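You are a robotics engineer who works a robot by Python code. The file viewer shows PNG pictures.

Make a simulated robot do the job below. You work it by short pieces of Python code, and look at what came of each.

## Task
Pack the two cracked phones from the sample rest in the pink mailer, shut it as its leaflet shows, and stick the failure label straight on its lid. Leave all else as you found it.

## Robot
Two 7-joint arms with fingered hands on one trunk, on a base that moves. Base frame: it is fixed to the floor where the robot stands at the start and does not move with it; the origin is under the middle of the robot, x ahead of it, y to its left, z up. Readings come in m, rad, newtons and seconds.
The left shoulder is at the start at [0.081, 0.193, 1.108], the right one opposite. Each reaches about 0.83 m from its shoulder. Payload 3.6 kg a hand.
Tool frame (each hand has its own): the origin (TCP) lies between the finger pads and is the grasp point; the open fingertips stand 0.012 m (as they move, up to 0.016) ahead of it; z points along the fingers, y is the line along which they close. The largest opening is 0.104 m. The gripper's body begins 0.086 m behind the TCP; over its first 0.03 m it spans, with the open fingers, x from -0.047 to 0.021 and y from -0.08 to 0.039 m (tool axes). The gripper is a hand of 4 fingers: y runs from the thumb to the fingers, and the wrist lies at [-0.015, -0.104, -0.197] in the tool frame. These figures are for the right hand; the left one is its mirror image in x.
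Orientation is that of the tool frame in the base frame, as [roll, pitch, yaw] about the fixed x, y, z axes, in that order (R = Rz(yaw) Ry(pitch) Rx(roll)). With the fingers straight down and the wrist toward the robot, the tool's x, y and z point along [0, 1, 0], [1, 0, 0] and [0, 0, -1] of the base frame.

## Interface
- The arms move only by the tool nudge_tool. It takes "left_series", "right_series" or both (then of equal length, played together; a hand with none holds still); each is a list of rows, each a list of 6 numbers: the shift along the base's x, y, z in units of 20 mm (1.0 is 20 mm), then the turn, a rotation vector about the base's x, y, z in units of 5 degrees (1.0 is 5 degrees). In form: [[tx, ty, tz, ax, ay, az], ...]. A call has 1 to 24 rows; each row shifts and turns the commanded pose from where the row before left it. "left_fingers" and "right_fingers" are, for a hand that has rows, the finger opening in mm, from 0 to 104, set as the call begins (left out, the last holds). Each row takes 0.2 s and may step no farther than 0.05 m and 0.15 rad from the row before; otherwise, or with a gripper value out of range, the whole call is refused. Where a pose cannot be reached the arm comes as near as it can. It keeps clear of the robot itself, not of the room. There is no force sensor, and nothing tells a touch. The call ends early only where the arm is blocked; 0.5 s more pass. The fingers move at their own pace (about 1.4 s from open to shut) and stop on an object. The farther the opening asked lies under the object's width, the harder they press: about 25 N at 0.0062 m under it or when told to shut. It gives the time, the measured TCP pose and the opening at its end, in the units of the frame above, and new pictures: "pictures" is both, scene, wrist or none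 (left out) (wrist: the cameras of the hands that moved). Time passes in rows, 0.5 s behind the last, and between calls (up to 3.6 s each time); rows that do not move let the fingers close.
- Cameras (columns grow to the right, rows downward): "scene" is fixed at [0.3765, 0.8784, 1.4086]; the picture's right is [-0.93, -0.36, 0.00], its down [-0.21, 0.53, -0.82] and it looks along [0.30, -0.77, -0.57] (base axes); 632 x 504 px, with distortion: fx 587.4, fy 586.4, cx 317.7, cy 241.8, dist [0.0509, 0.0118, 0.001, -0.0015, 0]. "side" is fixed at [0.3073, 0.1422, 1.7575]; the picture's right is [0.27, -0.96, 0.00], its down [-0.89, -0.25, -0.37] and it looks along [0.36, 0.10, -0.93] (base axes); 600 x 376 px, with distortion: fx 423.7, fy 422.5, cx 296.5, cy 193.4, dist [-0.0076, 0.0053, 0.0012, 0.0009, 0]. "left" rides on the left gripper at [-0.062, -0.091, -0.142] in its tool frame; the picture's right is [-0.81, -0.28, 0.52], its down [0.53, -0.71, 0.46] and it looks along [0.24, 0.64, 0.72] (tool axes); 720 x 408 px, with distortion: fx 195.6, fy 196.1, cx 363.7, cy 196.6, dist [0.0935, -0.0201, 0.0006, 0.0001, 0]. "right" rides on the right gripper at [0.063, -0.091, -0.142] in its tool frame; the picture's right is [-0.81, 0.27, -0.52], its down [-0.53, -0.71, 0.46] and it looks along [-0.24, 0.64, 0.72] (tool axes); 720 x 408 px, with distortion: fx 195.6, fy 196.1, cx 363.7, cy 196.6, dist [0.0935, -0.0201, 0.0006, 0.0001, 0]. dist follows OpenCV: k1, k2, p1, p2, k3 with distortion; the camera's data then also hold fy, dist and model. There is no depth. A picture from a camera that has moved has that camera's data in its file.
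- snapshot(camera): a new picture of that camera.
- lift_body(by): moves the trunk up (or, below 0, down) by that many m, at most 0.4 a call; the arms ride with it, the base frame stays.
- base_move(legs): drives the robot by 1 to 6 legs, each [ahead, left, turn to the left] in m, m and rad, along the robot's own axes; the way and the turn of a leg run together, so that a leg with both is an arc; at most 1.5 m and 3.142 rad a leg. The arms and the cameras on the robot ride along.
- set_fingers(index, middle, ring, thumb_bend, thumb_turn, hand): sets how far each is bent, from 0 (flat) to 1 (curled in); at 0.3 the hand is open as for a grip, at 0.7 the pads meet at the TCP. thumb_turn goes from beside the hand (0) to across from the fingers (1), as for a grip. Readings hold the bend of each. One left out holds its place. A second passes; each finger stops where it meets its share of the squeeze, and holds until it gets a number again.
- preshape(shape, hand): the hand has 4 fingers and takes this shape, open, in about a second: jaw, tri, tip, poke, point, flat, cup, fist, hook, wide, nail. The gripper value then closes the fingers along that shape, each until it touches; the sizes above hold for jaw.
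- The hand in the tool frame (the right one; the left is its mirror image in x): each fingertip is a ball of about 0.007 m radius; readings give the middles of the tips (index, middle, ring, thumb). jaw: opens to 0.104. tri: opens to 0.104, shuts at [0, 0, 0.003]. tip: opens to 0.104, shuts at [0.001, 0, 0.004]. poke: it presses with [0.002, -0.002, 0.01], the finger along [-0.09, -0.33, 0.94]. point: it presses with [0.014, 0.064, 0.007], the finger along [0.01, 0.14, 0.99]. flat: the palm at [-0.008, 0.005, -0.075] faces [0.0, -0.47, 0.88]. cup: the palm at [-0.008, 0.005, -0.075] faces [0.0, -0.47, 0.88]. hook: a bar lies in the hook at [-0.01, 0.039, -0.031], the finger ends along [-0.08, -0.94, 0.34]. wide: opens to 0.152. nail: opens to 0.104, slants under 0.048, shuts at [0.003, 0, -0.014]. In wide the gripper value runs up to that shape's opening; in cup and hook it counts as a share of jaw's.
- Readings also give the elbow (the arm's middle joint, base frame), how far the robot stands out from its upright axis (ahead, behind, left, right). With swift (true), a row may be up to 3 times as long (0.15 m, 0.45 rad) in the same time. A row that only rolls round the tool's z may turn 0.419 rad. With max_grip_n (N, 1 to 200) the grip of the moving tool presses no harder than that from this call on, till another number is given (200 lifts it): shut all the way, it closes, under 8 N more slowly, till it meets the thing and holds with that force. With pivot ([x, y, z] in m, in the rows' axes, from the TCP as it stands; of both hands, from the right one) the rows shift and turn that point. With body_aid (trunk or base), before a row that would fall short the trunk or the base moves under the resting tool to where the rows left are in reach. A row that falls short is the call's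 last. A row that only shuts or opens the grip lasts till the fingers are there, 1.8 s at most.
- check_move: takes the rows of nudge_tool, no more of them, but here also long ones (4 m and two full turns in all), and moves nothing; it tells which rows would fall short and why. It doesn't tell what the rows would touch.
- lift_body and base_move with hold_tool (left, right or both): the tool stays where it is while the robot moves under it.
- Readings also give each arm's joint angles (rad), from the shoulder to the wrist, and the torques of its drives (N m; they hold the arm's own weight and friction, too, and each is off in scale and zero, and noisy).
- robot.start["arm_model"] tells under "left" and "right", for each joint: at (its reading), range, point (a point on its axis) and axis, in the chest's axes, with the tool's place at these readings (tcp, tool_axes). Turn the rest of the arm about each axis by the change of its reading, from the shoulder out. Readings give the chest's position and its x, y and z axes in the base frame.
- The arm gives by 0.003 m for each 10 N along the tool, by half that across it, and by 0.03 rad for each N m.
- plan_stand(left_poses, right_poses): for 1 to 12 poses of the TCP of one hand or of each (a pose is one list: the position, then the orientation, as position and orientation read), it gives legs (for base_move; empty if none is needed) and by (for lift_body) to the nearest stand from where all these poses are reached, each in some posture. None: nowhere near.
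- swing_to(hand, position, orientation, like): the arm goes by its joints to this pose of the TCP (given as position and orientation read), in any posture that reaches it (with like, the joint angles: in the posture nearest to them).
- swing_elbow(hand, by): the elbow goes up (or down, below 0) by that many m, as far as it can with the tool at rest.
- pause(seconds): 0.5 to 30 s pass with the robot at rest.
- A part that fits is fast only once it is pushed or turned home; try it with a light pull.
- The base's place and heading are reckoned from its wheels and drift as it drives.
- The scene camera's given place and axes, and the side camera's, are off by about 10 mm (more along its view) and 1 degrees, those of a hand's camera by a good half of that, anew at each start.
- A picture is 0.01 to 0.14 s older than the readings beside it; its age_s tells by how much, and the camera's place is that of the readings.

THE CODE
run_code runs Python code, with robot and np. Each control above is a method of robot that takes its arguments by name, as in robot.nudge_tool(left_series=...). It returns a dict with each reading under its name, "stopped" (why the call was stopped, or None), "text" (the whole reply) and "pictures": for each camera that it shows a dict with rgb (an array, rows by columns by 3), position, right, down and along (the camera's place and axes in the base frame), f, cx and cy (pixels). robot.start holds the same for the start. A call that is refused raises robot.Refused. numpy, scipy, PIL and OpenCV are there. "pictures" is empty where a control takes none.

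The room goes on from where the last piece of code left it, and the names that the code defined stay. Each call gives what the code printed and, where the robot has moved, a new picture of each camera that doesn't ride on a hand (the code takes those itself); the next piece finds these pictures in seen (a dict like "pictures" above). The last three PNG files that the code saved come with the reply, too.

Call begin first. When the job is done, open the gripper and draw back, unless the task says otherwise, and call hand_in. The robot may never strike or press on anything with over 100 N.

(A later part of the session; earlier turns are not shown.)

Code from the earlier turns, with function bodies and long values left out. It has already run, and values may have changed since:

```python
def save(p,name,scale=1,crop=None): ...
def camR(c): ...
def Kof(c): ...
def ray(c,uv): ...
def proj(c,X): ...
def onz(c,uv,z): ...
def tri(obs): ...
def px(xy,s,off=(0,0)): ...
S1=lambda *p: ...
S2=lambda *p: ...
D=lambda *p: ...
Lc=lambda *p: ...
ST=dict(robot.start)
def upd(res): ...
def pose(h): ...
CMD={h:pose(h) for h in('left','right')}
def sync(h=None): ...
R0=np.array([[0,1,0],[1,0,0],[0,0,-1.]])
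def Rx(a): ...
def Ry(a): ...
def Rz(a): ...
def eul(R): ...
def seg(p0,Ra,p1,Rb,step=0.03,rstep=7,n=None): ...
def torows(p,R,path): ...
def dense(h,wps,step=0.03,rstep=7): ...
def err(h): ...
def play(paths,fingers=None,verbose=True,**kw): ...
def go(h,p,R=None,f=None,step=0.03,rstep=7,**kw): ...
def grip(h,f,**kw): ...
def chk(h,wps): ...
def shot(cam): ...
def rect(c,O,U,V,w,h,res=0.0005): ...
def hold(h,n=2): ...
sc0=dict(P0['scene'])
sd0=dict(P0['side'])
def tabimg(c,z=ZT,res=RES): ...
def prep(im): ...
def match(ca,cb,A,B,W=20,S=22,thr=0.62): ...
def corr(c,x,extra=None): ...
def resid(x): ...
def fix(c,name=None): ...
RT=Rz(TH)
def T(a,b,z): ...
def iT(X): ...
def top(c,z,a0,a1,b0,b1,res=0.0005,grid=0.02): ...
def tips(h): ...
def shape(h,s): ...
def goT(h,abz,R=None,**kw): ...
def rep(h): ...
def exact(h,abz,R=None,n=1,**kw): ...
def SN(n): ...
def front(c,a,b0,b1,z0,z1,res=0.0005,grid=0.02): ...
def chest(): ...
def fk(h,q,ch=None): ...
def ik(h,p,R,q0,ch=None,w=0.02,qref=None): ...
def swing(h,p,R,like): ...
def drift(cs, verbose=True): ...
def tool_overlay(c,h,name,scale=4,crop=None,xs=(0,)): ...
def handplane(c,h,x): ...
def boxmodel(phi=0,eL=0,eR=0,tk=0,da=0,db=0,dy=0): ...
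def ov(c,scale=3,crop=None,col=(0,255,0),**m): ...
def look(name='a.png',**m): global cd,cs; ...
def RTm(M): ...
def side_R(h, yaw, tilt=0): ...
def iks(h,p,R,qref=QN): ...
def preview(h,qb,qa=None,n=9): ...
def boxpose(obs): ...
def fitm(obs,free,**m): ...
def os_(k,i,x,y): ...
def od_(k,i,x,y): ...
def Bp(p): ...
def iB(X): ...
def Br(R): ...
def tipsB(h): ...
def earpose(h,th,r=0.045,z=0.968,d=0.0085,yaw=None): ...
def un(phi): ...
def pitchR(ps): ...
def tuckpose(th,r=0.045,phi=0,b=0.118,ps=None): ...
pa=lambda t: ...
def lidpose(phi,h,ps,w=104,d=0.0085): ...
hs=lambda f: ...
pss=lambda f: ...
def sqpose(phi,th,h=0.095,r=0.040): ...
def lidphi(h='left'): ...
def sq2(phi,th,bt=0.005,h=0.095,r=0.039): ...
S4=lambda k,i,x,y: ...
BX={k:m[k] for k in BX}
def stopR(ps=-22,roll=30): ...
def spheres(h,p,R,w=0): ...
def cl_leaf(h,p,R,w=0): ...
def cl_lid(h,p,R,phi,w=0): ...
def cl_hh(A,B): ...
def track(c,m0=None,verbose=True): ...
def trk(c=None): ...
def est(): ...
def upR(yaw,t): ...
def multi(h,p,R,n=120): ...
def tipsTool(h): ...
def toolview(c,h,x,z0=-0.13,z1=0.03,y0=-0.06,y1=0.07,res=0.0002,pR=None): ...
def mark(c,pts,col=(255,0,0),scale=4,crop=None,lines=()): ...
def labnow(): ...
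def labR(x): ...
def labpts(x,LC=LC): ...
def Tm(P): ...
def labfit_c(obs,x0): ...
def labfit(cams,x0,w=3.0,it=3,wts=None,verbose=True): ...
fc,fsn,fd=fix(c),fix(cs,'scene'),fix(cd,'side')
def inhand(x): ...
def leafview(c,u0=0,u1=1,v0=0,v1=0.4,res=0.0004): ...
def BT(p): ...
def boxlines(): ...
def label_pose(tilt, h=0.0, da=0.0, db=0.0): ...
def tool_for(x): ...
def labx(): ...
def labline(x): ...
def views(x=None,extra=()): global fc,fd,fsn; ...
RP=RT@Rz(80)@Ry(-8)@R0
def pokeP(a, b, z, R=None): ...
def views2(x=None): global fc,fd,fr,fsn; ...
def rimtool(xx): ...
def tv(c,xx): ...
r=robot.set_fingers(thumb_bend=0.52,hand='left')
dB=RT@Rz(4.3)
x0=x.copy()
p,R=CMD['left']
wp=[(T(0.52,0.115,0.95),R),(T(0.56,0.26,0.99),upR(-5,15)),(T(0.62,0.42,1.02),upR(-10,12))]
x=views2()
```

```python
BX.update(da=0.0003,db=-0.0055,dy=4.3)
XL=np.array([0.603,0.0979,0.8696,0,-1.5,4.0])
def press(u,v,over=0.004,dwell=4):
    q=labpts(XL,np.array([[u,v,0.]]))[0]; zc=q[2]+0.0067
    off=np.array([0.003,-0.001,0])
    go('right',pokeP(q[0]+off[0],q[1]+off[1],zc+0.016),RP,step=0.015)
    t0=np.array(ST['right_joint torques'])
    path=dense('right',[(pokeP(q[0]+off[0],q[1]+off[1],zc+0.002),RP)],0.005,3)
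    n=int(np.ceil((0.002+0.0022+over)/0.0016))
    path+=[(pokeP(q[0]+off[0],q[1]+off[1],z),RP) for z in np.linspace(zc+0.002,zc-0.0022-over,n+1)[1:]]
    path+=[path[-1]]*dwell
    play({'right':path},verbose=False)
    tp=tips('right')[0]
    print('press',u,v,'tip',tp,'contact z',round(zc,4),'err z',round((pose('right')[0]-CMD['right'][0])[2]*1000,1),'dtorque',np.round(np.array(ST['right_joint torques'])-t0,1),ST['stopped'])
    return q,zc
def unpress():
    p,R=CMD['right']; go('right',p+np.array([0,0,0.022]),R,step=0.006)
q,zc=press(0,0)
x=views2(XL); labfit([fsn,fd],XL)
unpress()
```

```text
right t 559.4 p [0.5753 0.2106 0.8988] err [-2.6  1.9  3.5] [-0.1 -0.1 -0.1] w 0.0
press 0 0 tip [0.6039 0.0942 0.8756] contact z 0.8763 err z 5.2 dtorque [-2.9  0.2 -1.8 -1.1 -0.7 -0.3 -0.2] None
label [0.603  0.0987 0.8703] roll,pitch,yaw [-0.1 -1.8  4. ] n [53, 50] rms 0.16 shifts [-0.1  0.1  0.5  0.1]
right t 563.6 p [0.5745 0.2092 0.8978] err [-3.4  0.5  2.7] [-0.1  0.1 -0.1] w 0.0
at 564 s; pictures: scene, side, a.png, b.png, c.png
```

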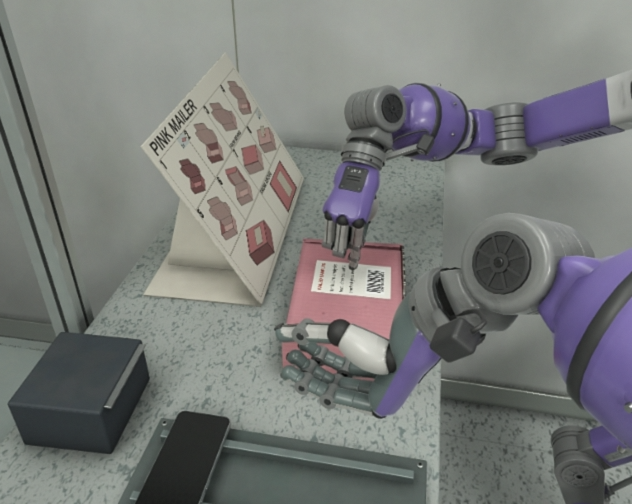

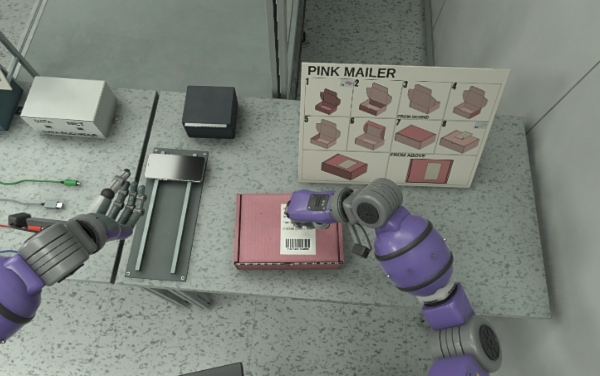

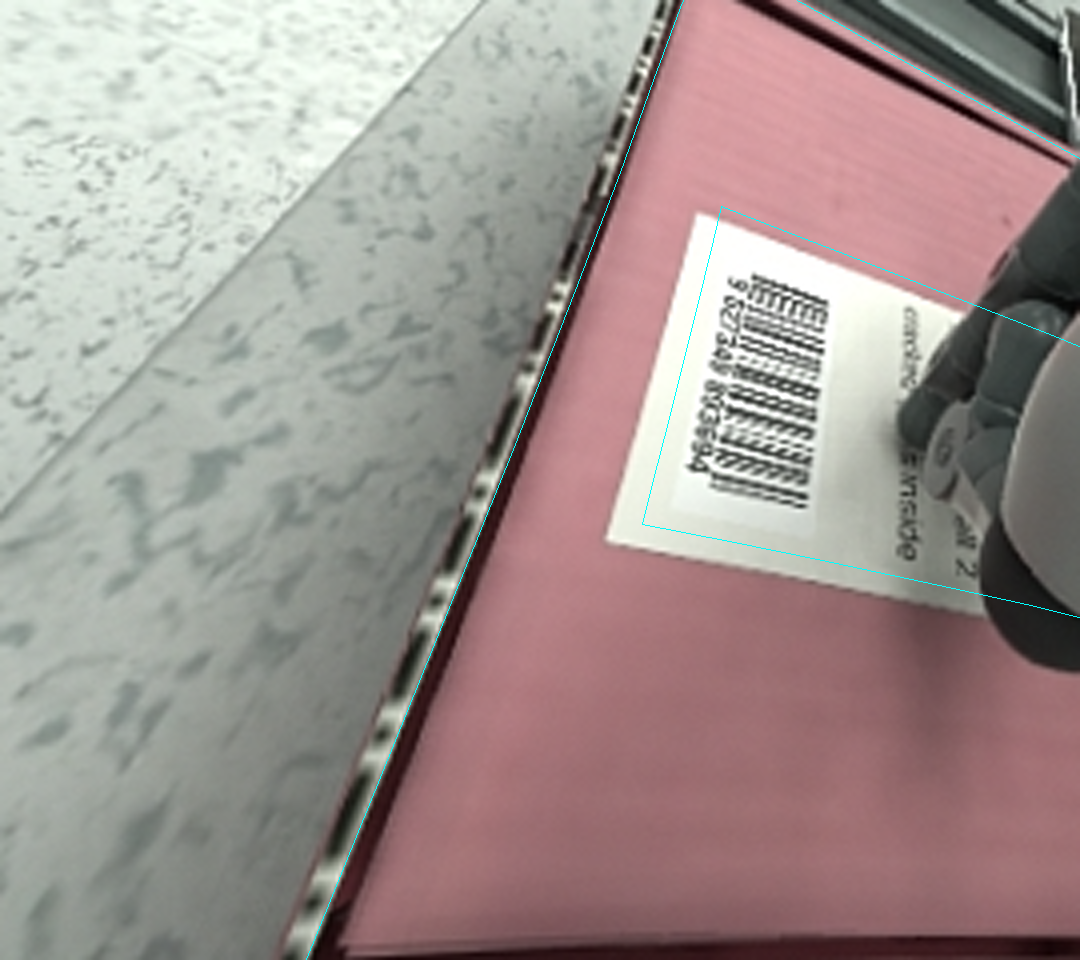

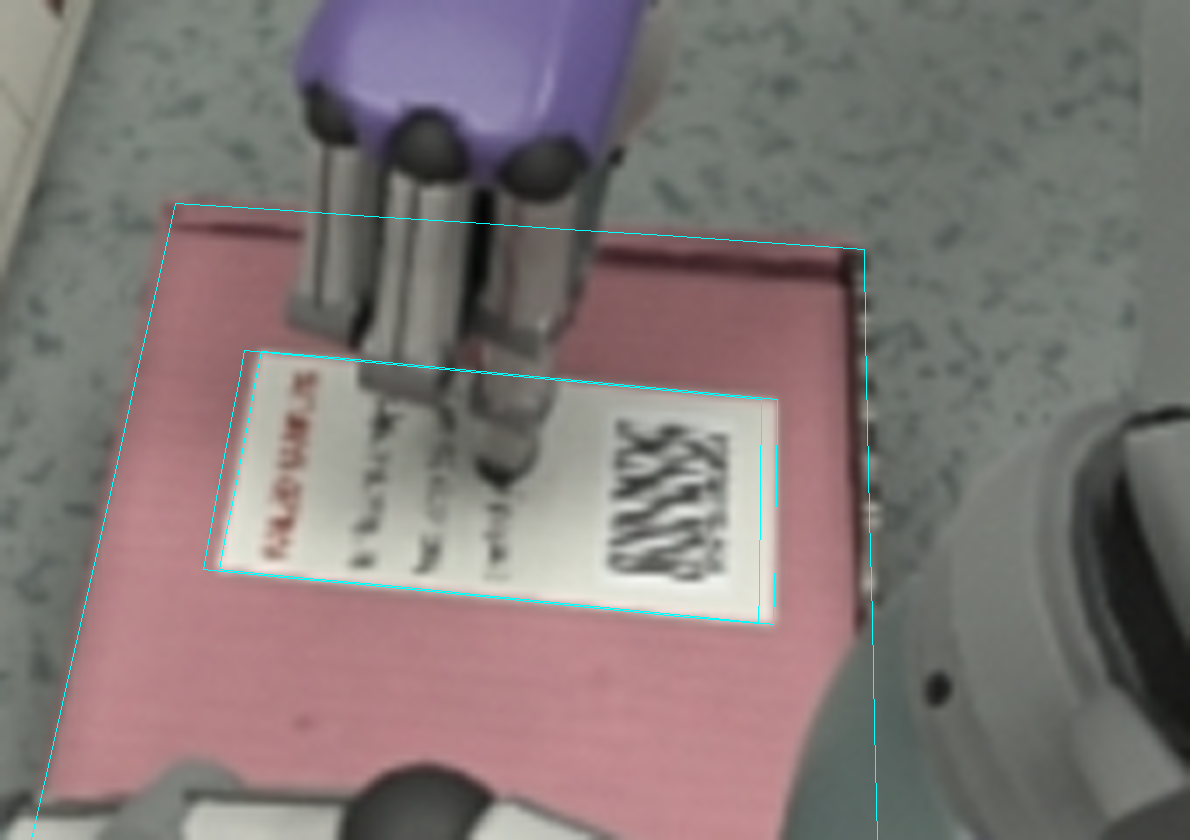

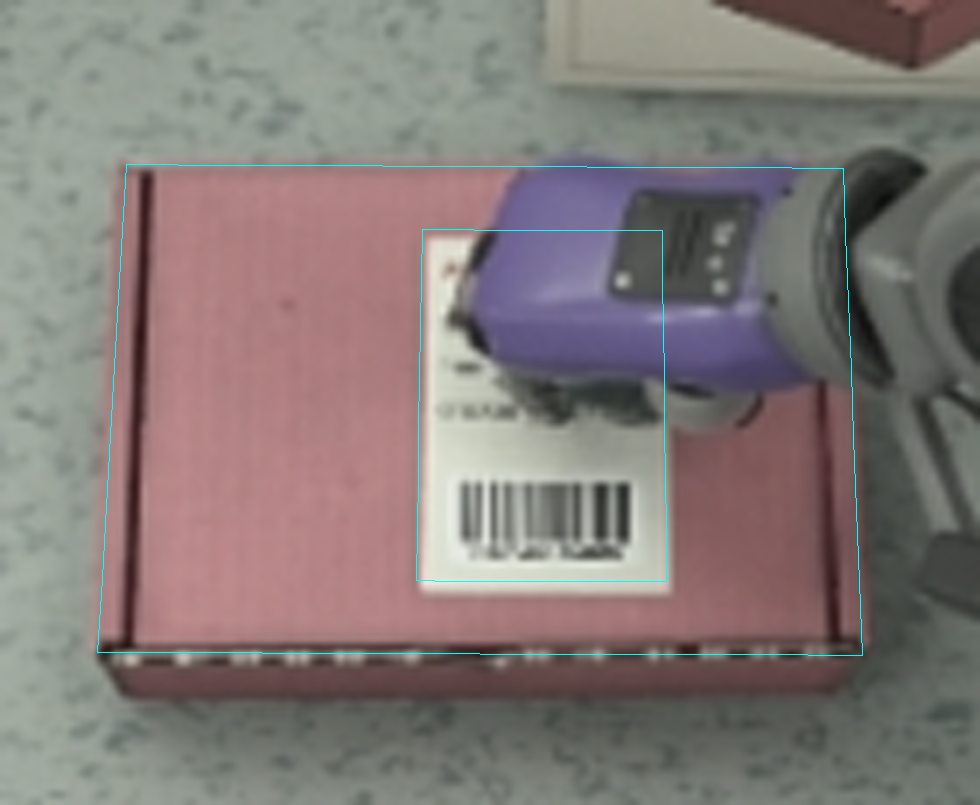

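```python
for u,v in [(-0.044,0),(-0.044,0.026),(-0.044,-0.026),(0,-0.026),(0,0.026),(0.044,0.026),(0.044,-0.026),(0.044,0),(0,0)]:
    press(u,v,over=0.0062,dwell=4)
    if ST['stopped']: break
    unpress()
x=views2(XL); labfit([fsn,fd],XL)
```

```text
right t 564.6 p [0.5329 0.1975 0.8962] err [-2.6  0.5  2. ] [-0.1 -0.2 -0.1] w 0.0
press -0.044 0 tip [0.5597 0.091  0.8756] contact z 0.8751 err z 8.5 dtorque [-3.7  1.5 -2.8 -1.4 -0.7 -1.  -0.1] None
right t 568.7 p [0.5335 0.1985 0.8937] err [-2.   1.5  1.9] [-0.2 -0.1 -0.1] w 0.0
right t 569.6 p [0.5263 0.2231 0.8965] err [-2.3  1.   2.3] [-0.2 -0.  -0. ] w 0.0
press -0.044 0.026 tip [0.5571 0.1154 0.8755] contact z 0.8751 err z 8.3 dtorque [-3.   1.8 -2.7 -2.3 -0.8 -1.2 -0.2] None
right t 574.1 p [0.5271 0.2229 0.8943] err [-1.5  0.8  2.5] [-0.1  0.1 -0. ] w 0.0
right t 575.3 p [0.5382 0.1732 0.8957] err [-4.1  1.2  1.5] [ 0.1  0.1 -0. ] w 0.0
press -0.044 -0.026 tip [0.5595 0.0642 0.874 ] contact z 0.8751 err z 6.3 dtorque [-2.9  1.2 -1.8 -1.8 -1.  -0.6 -0.2] None
right t 579.4 p [0.5406 0.1724 0.893 ] err [-1.7  0.4  1.2] [-0.1 -0.  -0. ] w 0.0
right t 580.4 p [0.5828 0.1838 0.8977] err [-1.9  0.2  2.4] [-0.1  0.1  0.2] w 0.0
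press 0 -0.026 tip [0.6038 0.0691 0.8768] contact z 0.8763 err z 7.5 dtorque [-3.4  1.4 -2.3 -2.9 -1.5 -0.6 -0.3] None
right t 584.6 p [0.5824 0.1843 0.8947] err [-2.3  0.7  1.8] [-0.1 -0.  -0.1] w 0.0
right t 585.9 p [0.5684 0.2344 0.8976] err [-2.6  0.7  2.3] [-0.2 -0.  -0.1] w 0.0
press 0 0.026 tip [0.6027 0.1191 0.8747] contact z 0.8763 err z 7.7 dtorque [-4.   0.4 -3.3 -2.3 -0.7 -1.2 -0.1] None
right t 590.0 p [0.5684 0.2332 0.8931] err [-2.6 -0.5  0.2] [ 0.  -0.1 -0.1] w 0.0
right t 591.0 p [0.6106 0.2477 0.8982] err [-2.8  2.4  1.7] [-0.1  0.1  0.1] w 0.0
press 0.044 0.026 tip [0.6445 0.1237 0.8771] contact z 0.8775 err z 8.3 dtorque [-3.7  0.7 -2.5 -2.3 -0.9 -0.9 -0.2] None
right t 595.3 p [0.6101 0.2454 0.8965] err [-3.3  0.1  2.4] [-0.1 -0.   0.1] w 0.0
right t 596.5 p [0.6232 0.1966 0.8972] err [-4.   1.4  0.7] [-0.1 -0.   0.1] w 0.0
press 0.044 -0.026 tip [0.6489 0.0714 0.8768] contact z 0.8775 err z 8.0 dtorque [-4.3  1.7 -2.7 -2.4 -1.6 -0.5 -0.3] None
right t 600.9 p [0.6248 0.1965 0.8963] err [-2.4  1.3  2.2] [-0.1 -0.   0.1] w 0.0
right t 601.7 p [0.6175 0.222  0.8993] err [-2.8  1.7  2.8] [-0.1  0.1 -0. ] w 0.0
press 0.044 0 tip [0.6472 0.0976 0.8775] contact z 0.8775 err z 8.5 dtorque [-4.4  1.1 -2.6 -2.6 -1.2 -0.8 -0.2] None
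right t 605.7 p [0.6183 0.222  0.8936] err [-2.   1.7 -0.5] [-0.1 -0.  -0.1] w 0.0
right t 606.7 p [0.5735 0.2096 0.8971] err [-4.4  0.9  1.8] [-0.1 -0.1 -0.2] w 0.0
press 0 0 tip [0.6016 0.0935 0.8761] contact z 0.8763 err z 7.7 dtorque [-4.1  2.  -2.8 -2.4 -1.5 -0.8 -0.2] None
right t 610.7 p [0.5745 0.2099 0.8945] err [-3.4  1.2  1.6] [-0.1 -0.1 -0.1] w 0.0
label [0.6031 0.0987 0.8703] roll,pitch,yaw [ 0.1 -1.5  4. ] n [57, 49] rms 0.16 shifts [-0.1  0.1  0.5  0.1]
at 611 s; pictures: scene, side, a.png, b.png, c.png
```

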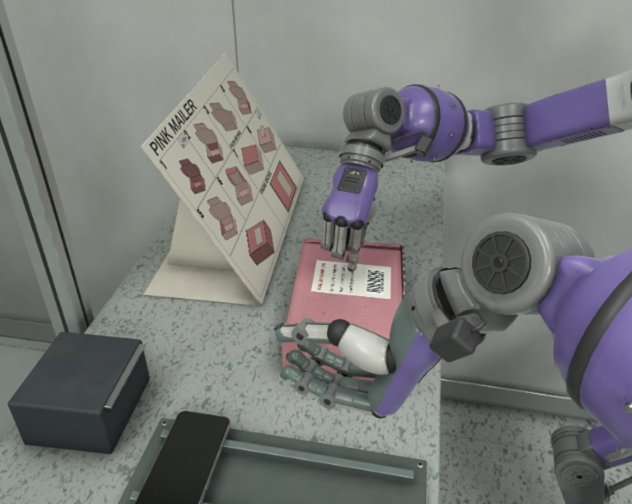

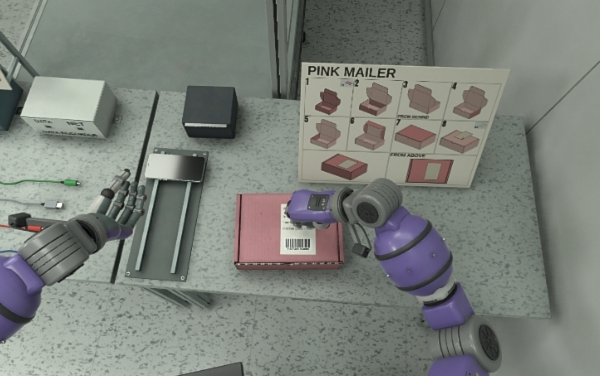

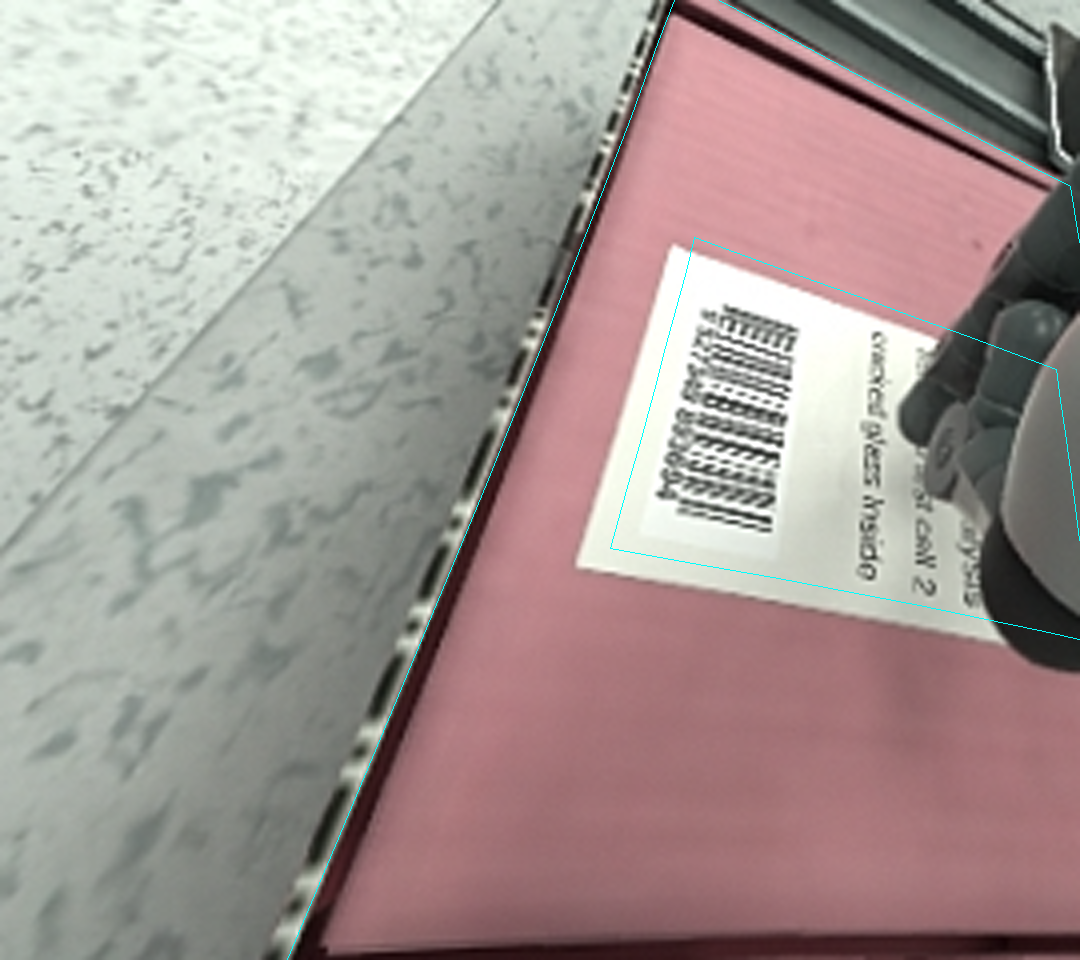

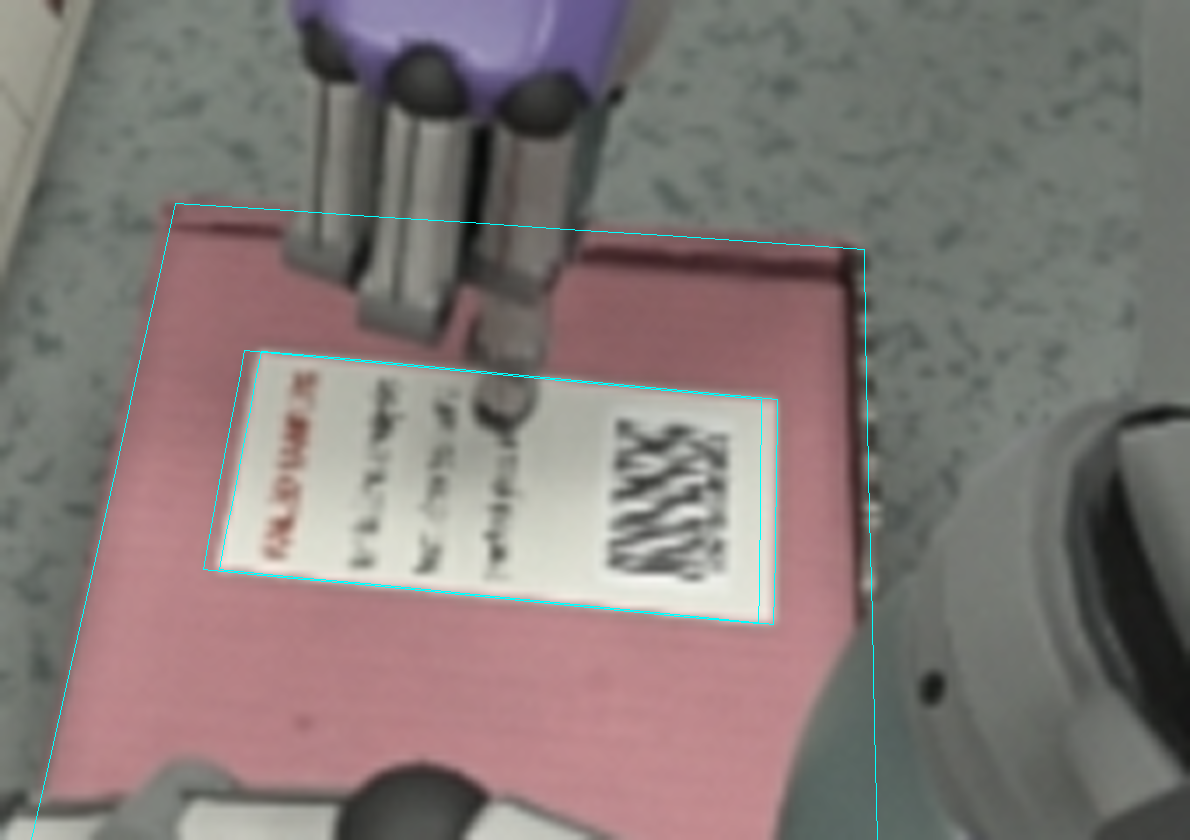

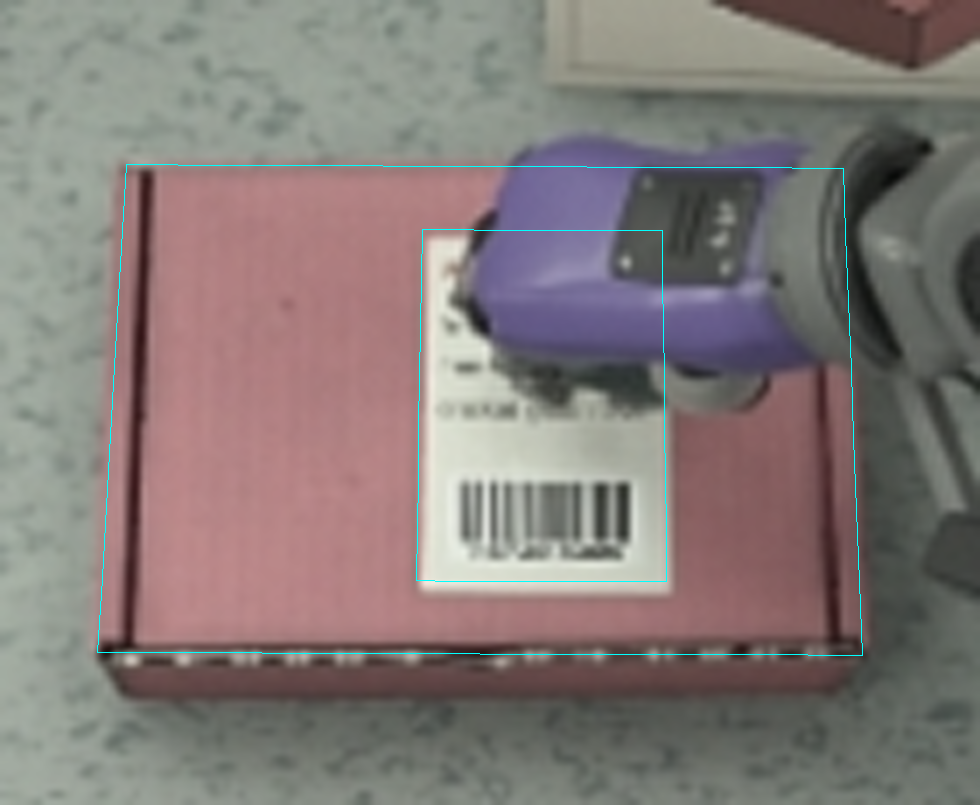

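```python
before=(fsn,fd)
press(-0.01,0,over=0.002,dwell=1)
p,R=CMD['right']; go('right',p+RT@np.array([0.008,0,0]),R,step=0.0015); print(tips('right')[0],ST['right_joint torques'])
unpress()
p,R=CMD['right']
wp=[(p+np.array([0,0,0.07]),R)]
play({'right':dense('right',wp,0.015,4)})
x=views2(XL); labfit([fsn,fd],XL)
```

```text
right t 611.3 p [0.566  0.2073 0.8952] err [-2.2  1.3  0.2] [-0.1 -0.1 -0.1] w 0.0
press -0.01 0 tip [0.5938 0.0943 0.8756] contact z 0.876 err z 3.8 dtorque [-2.6  0.5 -1.6 -1.  -0.6 -0.6 -0.1] None
right t 614.6 p [0.5725 0.2094 0.8788] err [-3.6  1.8  4. ] [0.2 0.  0.2] w 0.0
[0.5984 0.093  0.8764] [9.63, 3.4, 3.93, 3.28, -0.21, 0.46, -0.08]
right t 615.7 p [0.5738 0.2072 0.8962] err [-2.3 -0.4 -0.6] [-0.1 -0.1 -0.1] w 0.0
right t 617.1 p [0.5734 0.208  0.9678] err [-2.7  0.4  1. ] [-0.1 -0.1 -0.1] w 0.0
label [0.6031 0.0993 0.8708] roll,pitch,yaw [ 0.  -1.6  4.1] n [83, 63] rms 0.17 shifts [-0.1  0.1  0.7  0.1]
at 617 s; pictures: scene, side, a.png, b.png, c.png
```

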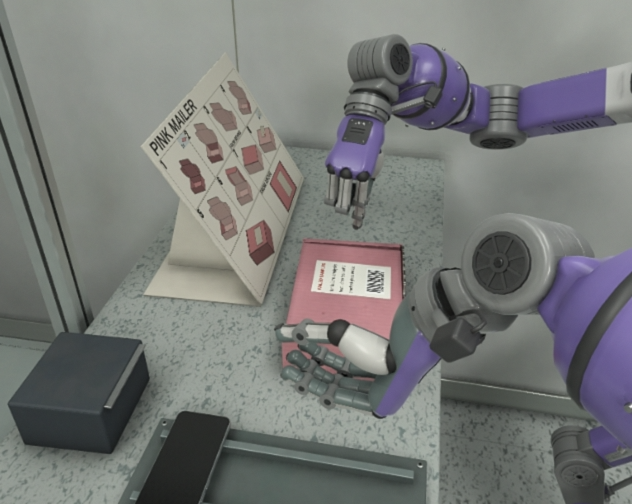

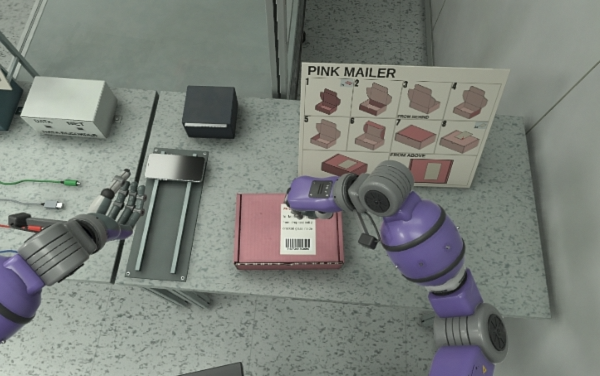

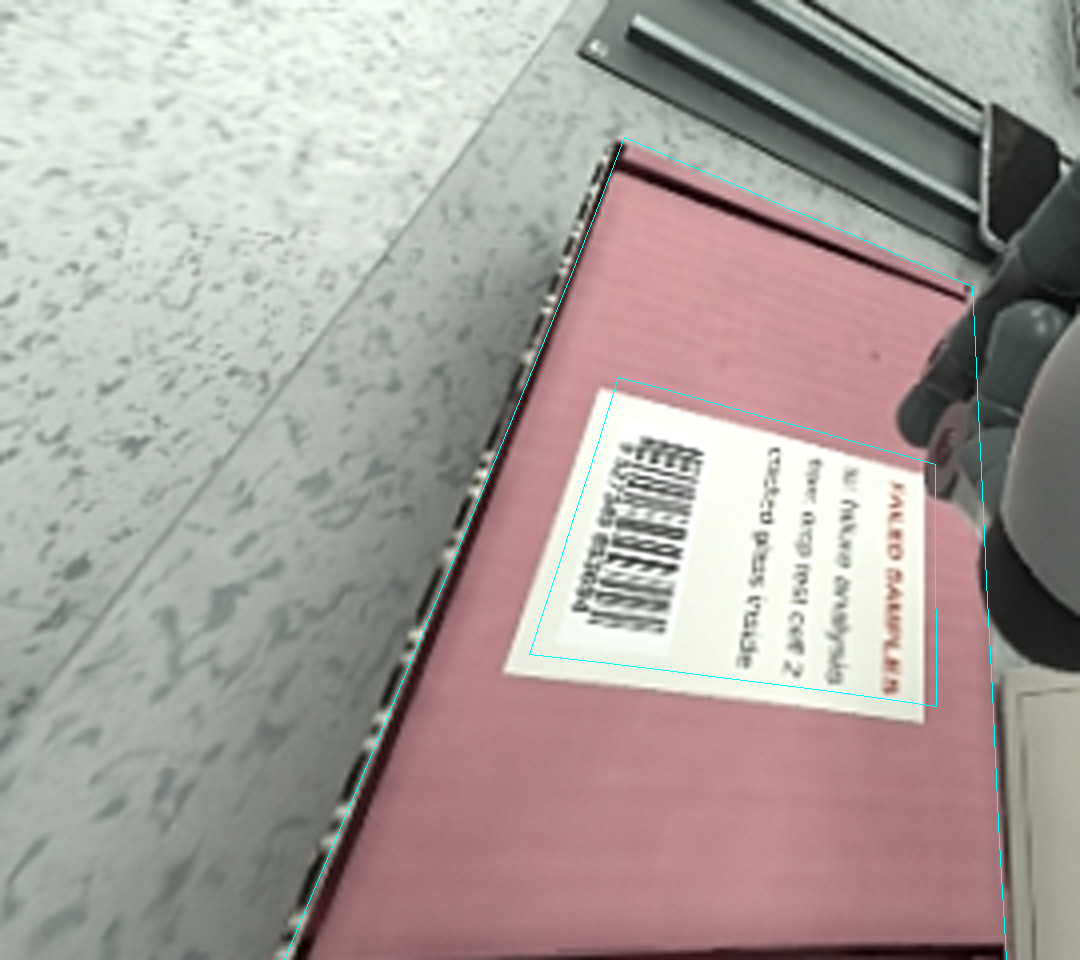

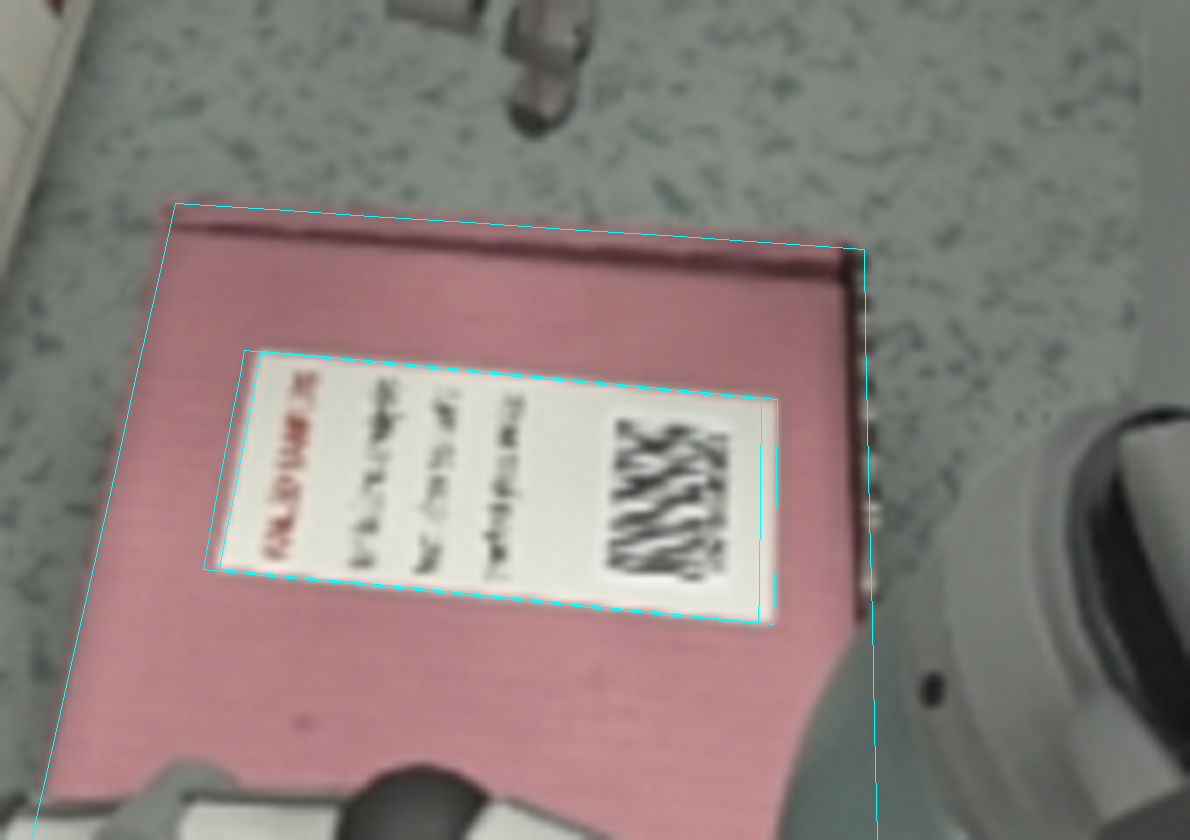

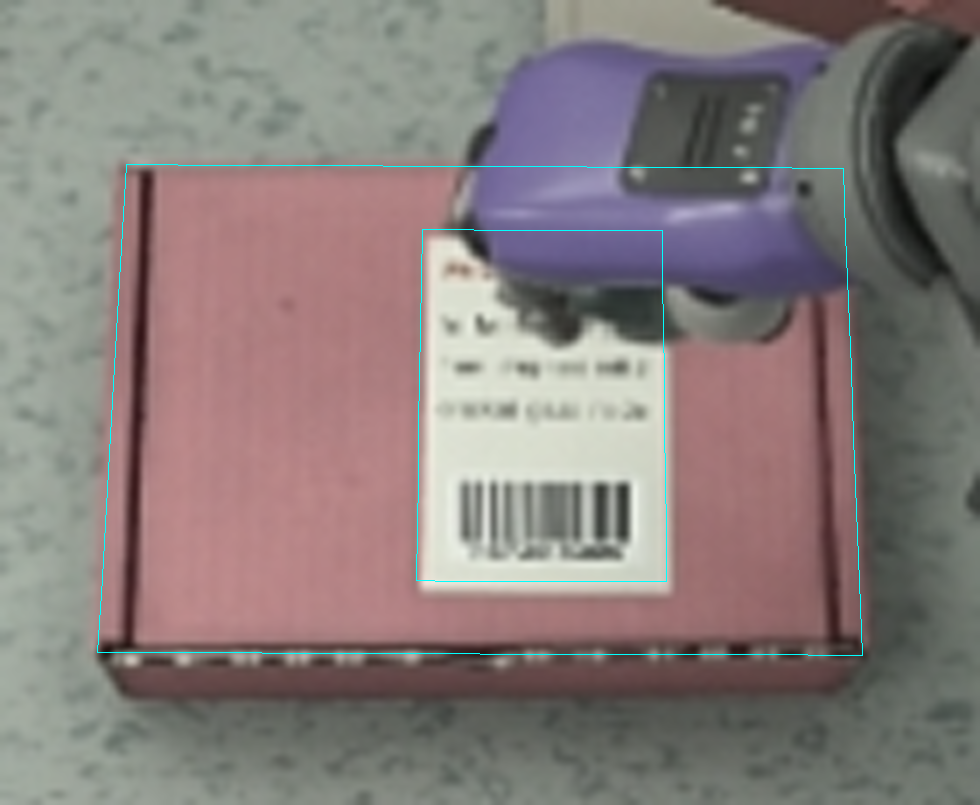

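```python
Rr=RT@Rz(45)@Ry(-15)@R0
wr=[(T(0.58,0.0,1.03),RT@Rz(60)@Ry(-12)@R0),(T(0.53,-0.11,1.06),Rr)]
print(chk('right',wr))
play({'right':dense('right',wr,0.02,4)}); rep('right')
shape('right','jaw')
wl=[(T(0.60,0.52,1.06),upR(5,10))]
print(chk('left',wl))
play({'left':dense('left',wl,0.02,4)}); rep('left')
shape('left','jaw')
r=robot.pause(seconds=8); upd(r)
print(ST['left_grip_width'],ST['right_grip_width'])
fsn,fd=fix(shot('scene'),'scene'),fix(shot('side'),'side')
labfit([fsn,fd],XL)
save(np.hstack([sc0['rgb'],fsn['rgb']]),'a.png',1.3)
save(np.vstack([sd0['rgb'],fd['rgb']]),'b.png',1.8)
save(top(fd,0.870,0.50,0.71,-0.02,0.26,0.0003),'c.png')
```

```text
every row is in reach
right fingertips at the last pose, as now bent (base frame): [[0.538, 0.0, 1.058], [0.537, -0.021, 1.105], [0.548, -0.034, 1.112], [0.526, -0.011, 1.099]]
right t 620.2 p [ 0.5393 -0.0038  1.0608] err [-2.   0.2  0.8] [ 0.2 -0.   0.2] w 0.0
right t 620.2 T [ 0.5281 -0.1094  1.0608] errT [-1.9  0.6  0.8] [ 0.2 -0.1  0.2] w 0.0 elbowT [ 0.222 -0.369  1.086]
jaw 0.0939 [0.34, 0.35, 0.36, 0.33, 0.97] [[0.0048, 0.0522, 0.0047], [-0.0104, 0.0525, 0.0044], [-0.0263, 0.0513, 0.0018], [-0.0007, -0.0556, 0.0029]]
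every row is in reach
left fingertips at the last pose, as now bent (base frame): [[0.486, 0.634, 1.055], [0.491, 0.618, 1.059], [0.492, 0.602, 1.06], [0.495, 0.627, 1.091]]
left t 622.8 p [0.4858 0.6276 1.061 ] err [-0.7  0.1  1. ] [-0.   0.1 -0.1] w 0.0235
left t 622.8 T [0.5994 0.5202 1.061 ] errT [-0.6  0.2  1. ] [-0.   0.1 -0.1] w 0.0235 elbowT [0.174 0.627 1.155]
jaw 0.0593 [0.5, 0.51, 0.5, 0.45, 0.99] [[-0.0056, 0.0327, 0.0052], [0.0109, 0.0311, 0.0048], [0.0275, 0.0344, 0.0009], [0.0001, -0.0446, 0.003]]
0.0989 0.0978
label [0.603  0.1001 0.8715] roll,pitch,yaw [ 0.  -1.9  4.2] n [85, 85] rms 0.19 shifts [-0.1  0.1  1.1  0. ]
at 632 s; pictures: scene, side, a.png, b.png, c.png
```

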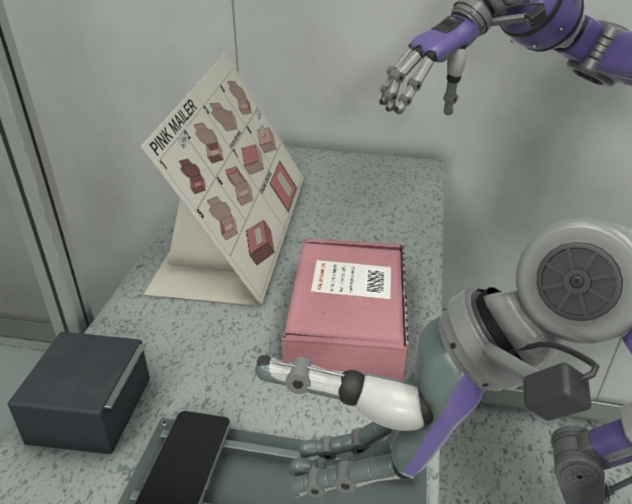

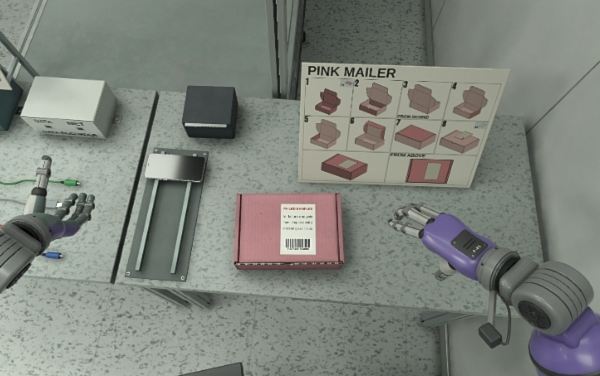

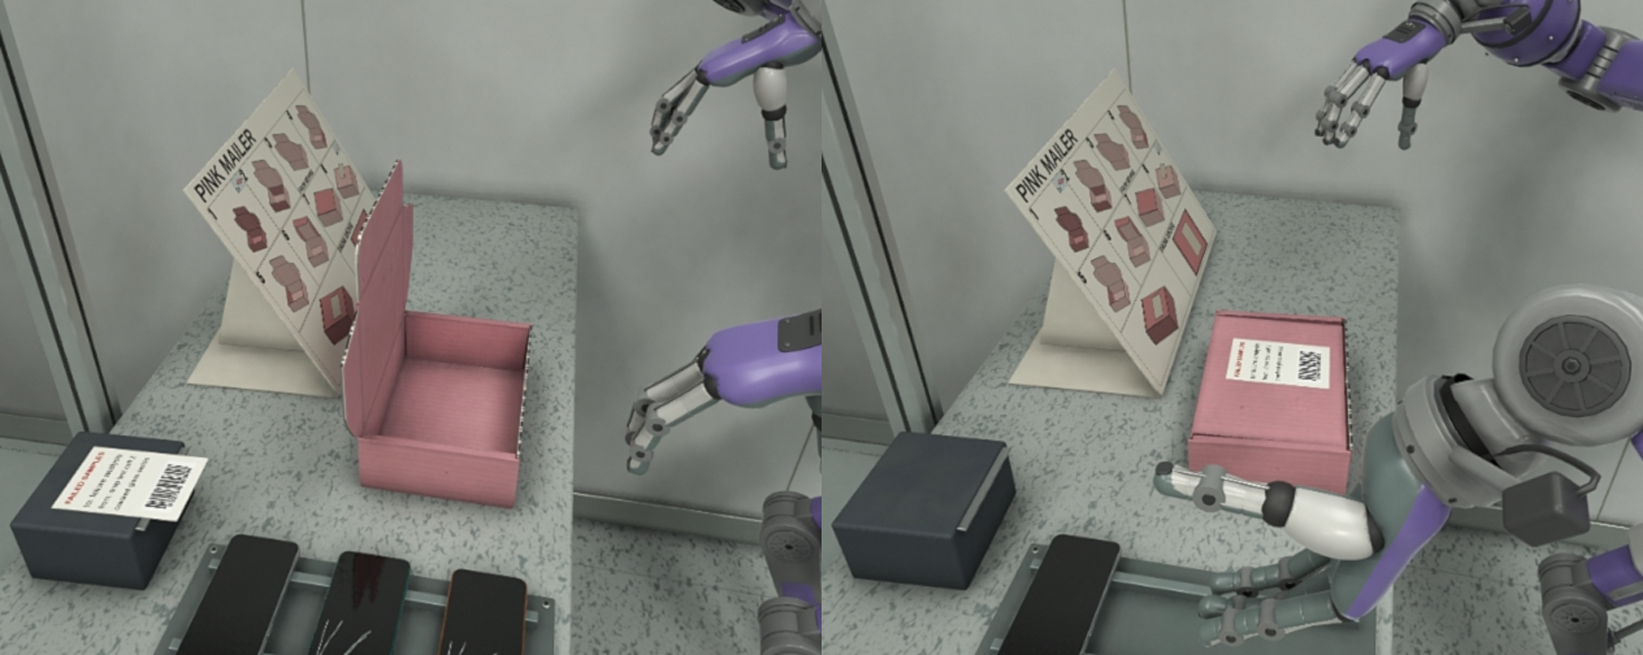

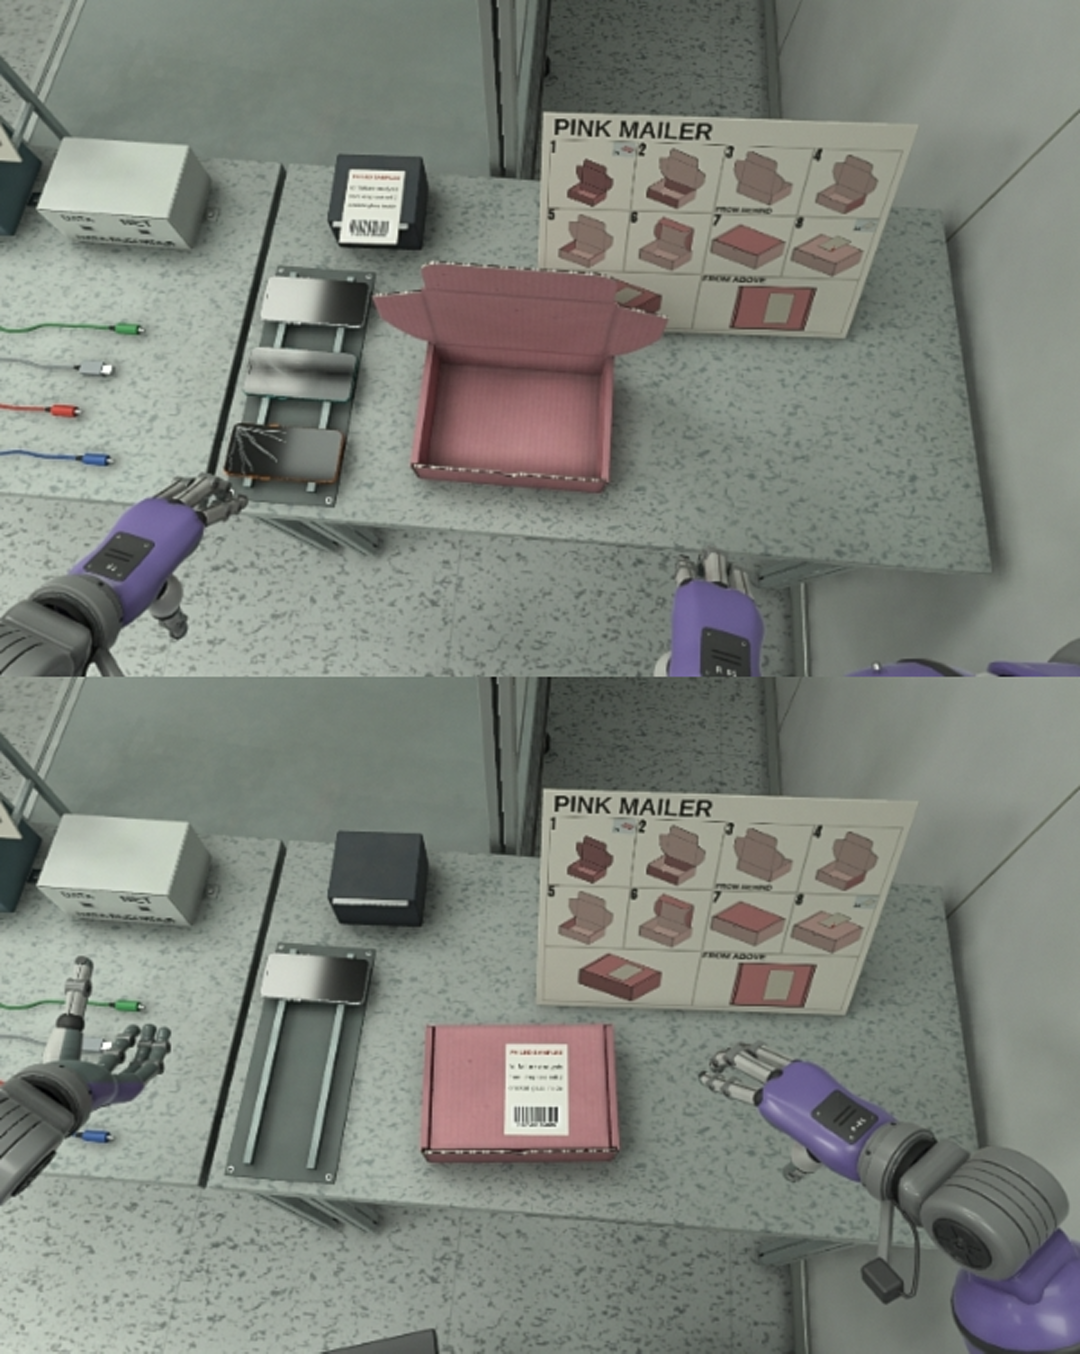

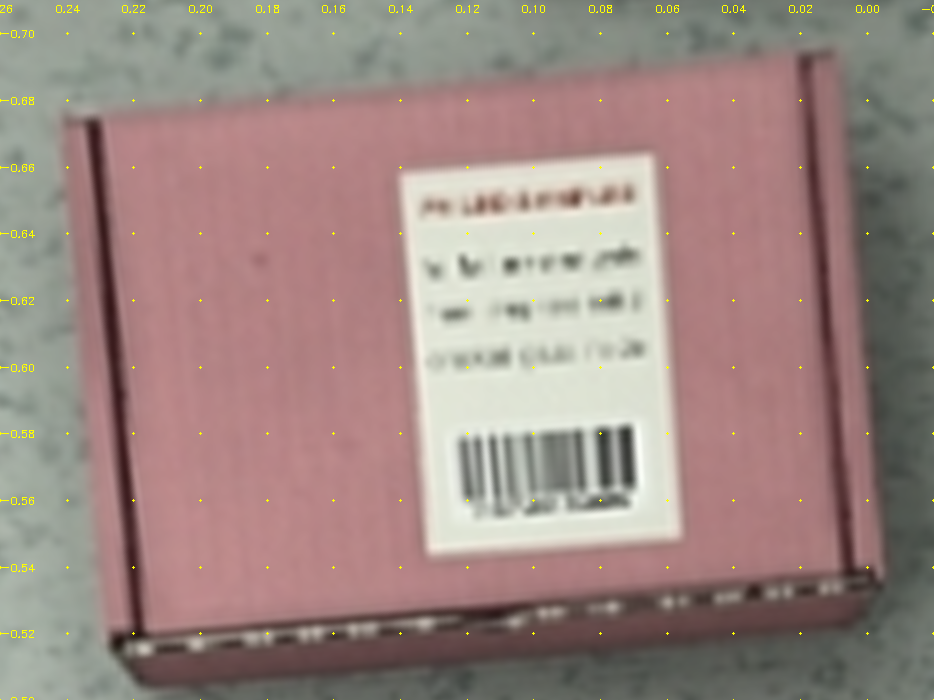

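Request:
hand_in()

```text
Handed in.
```

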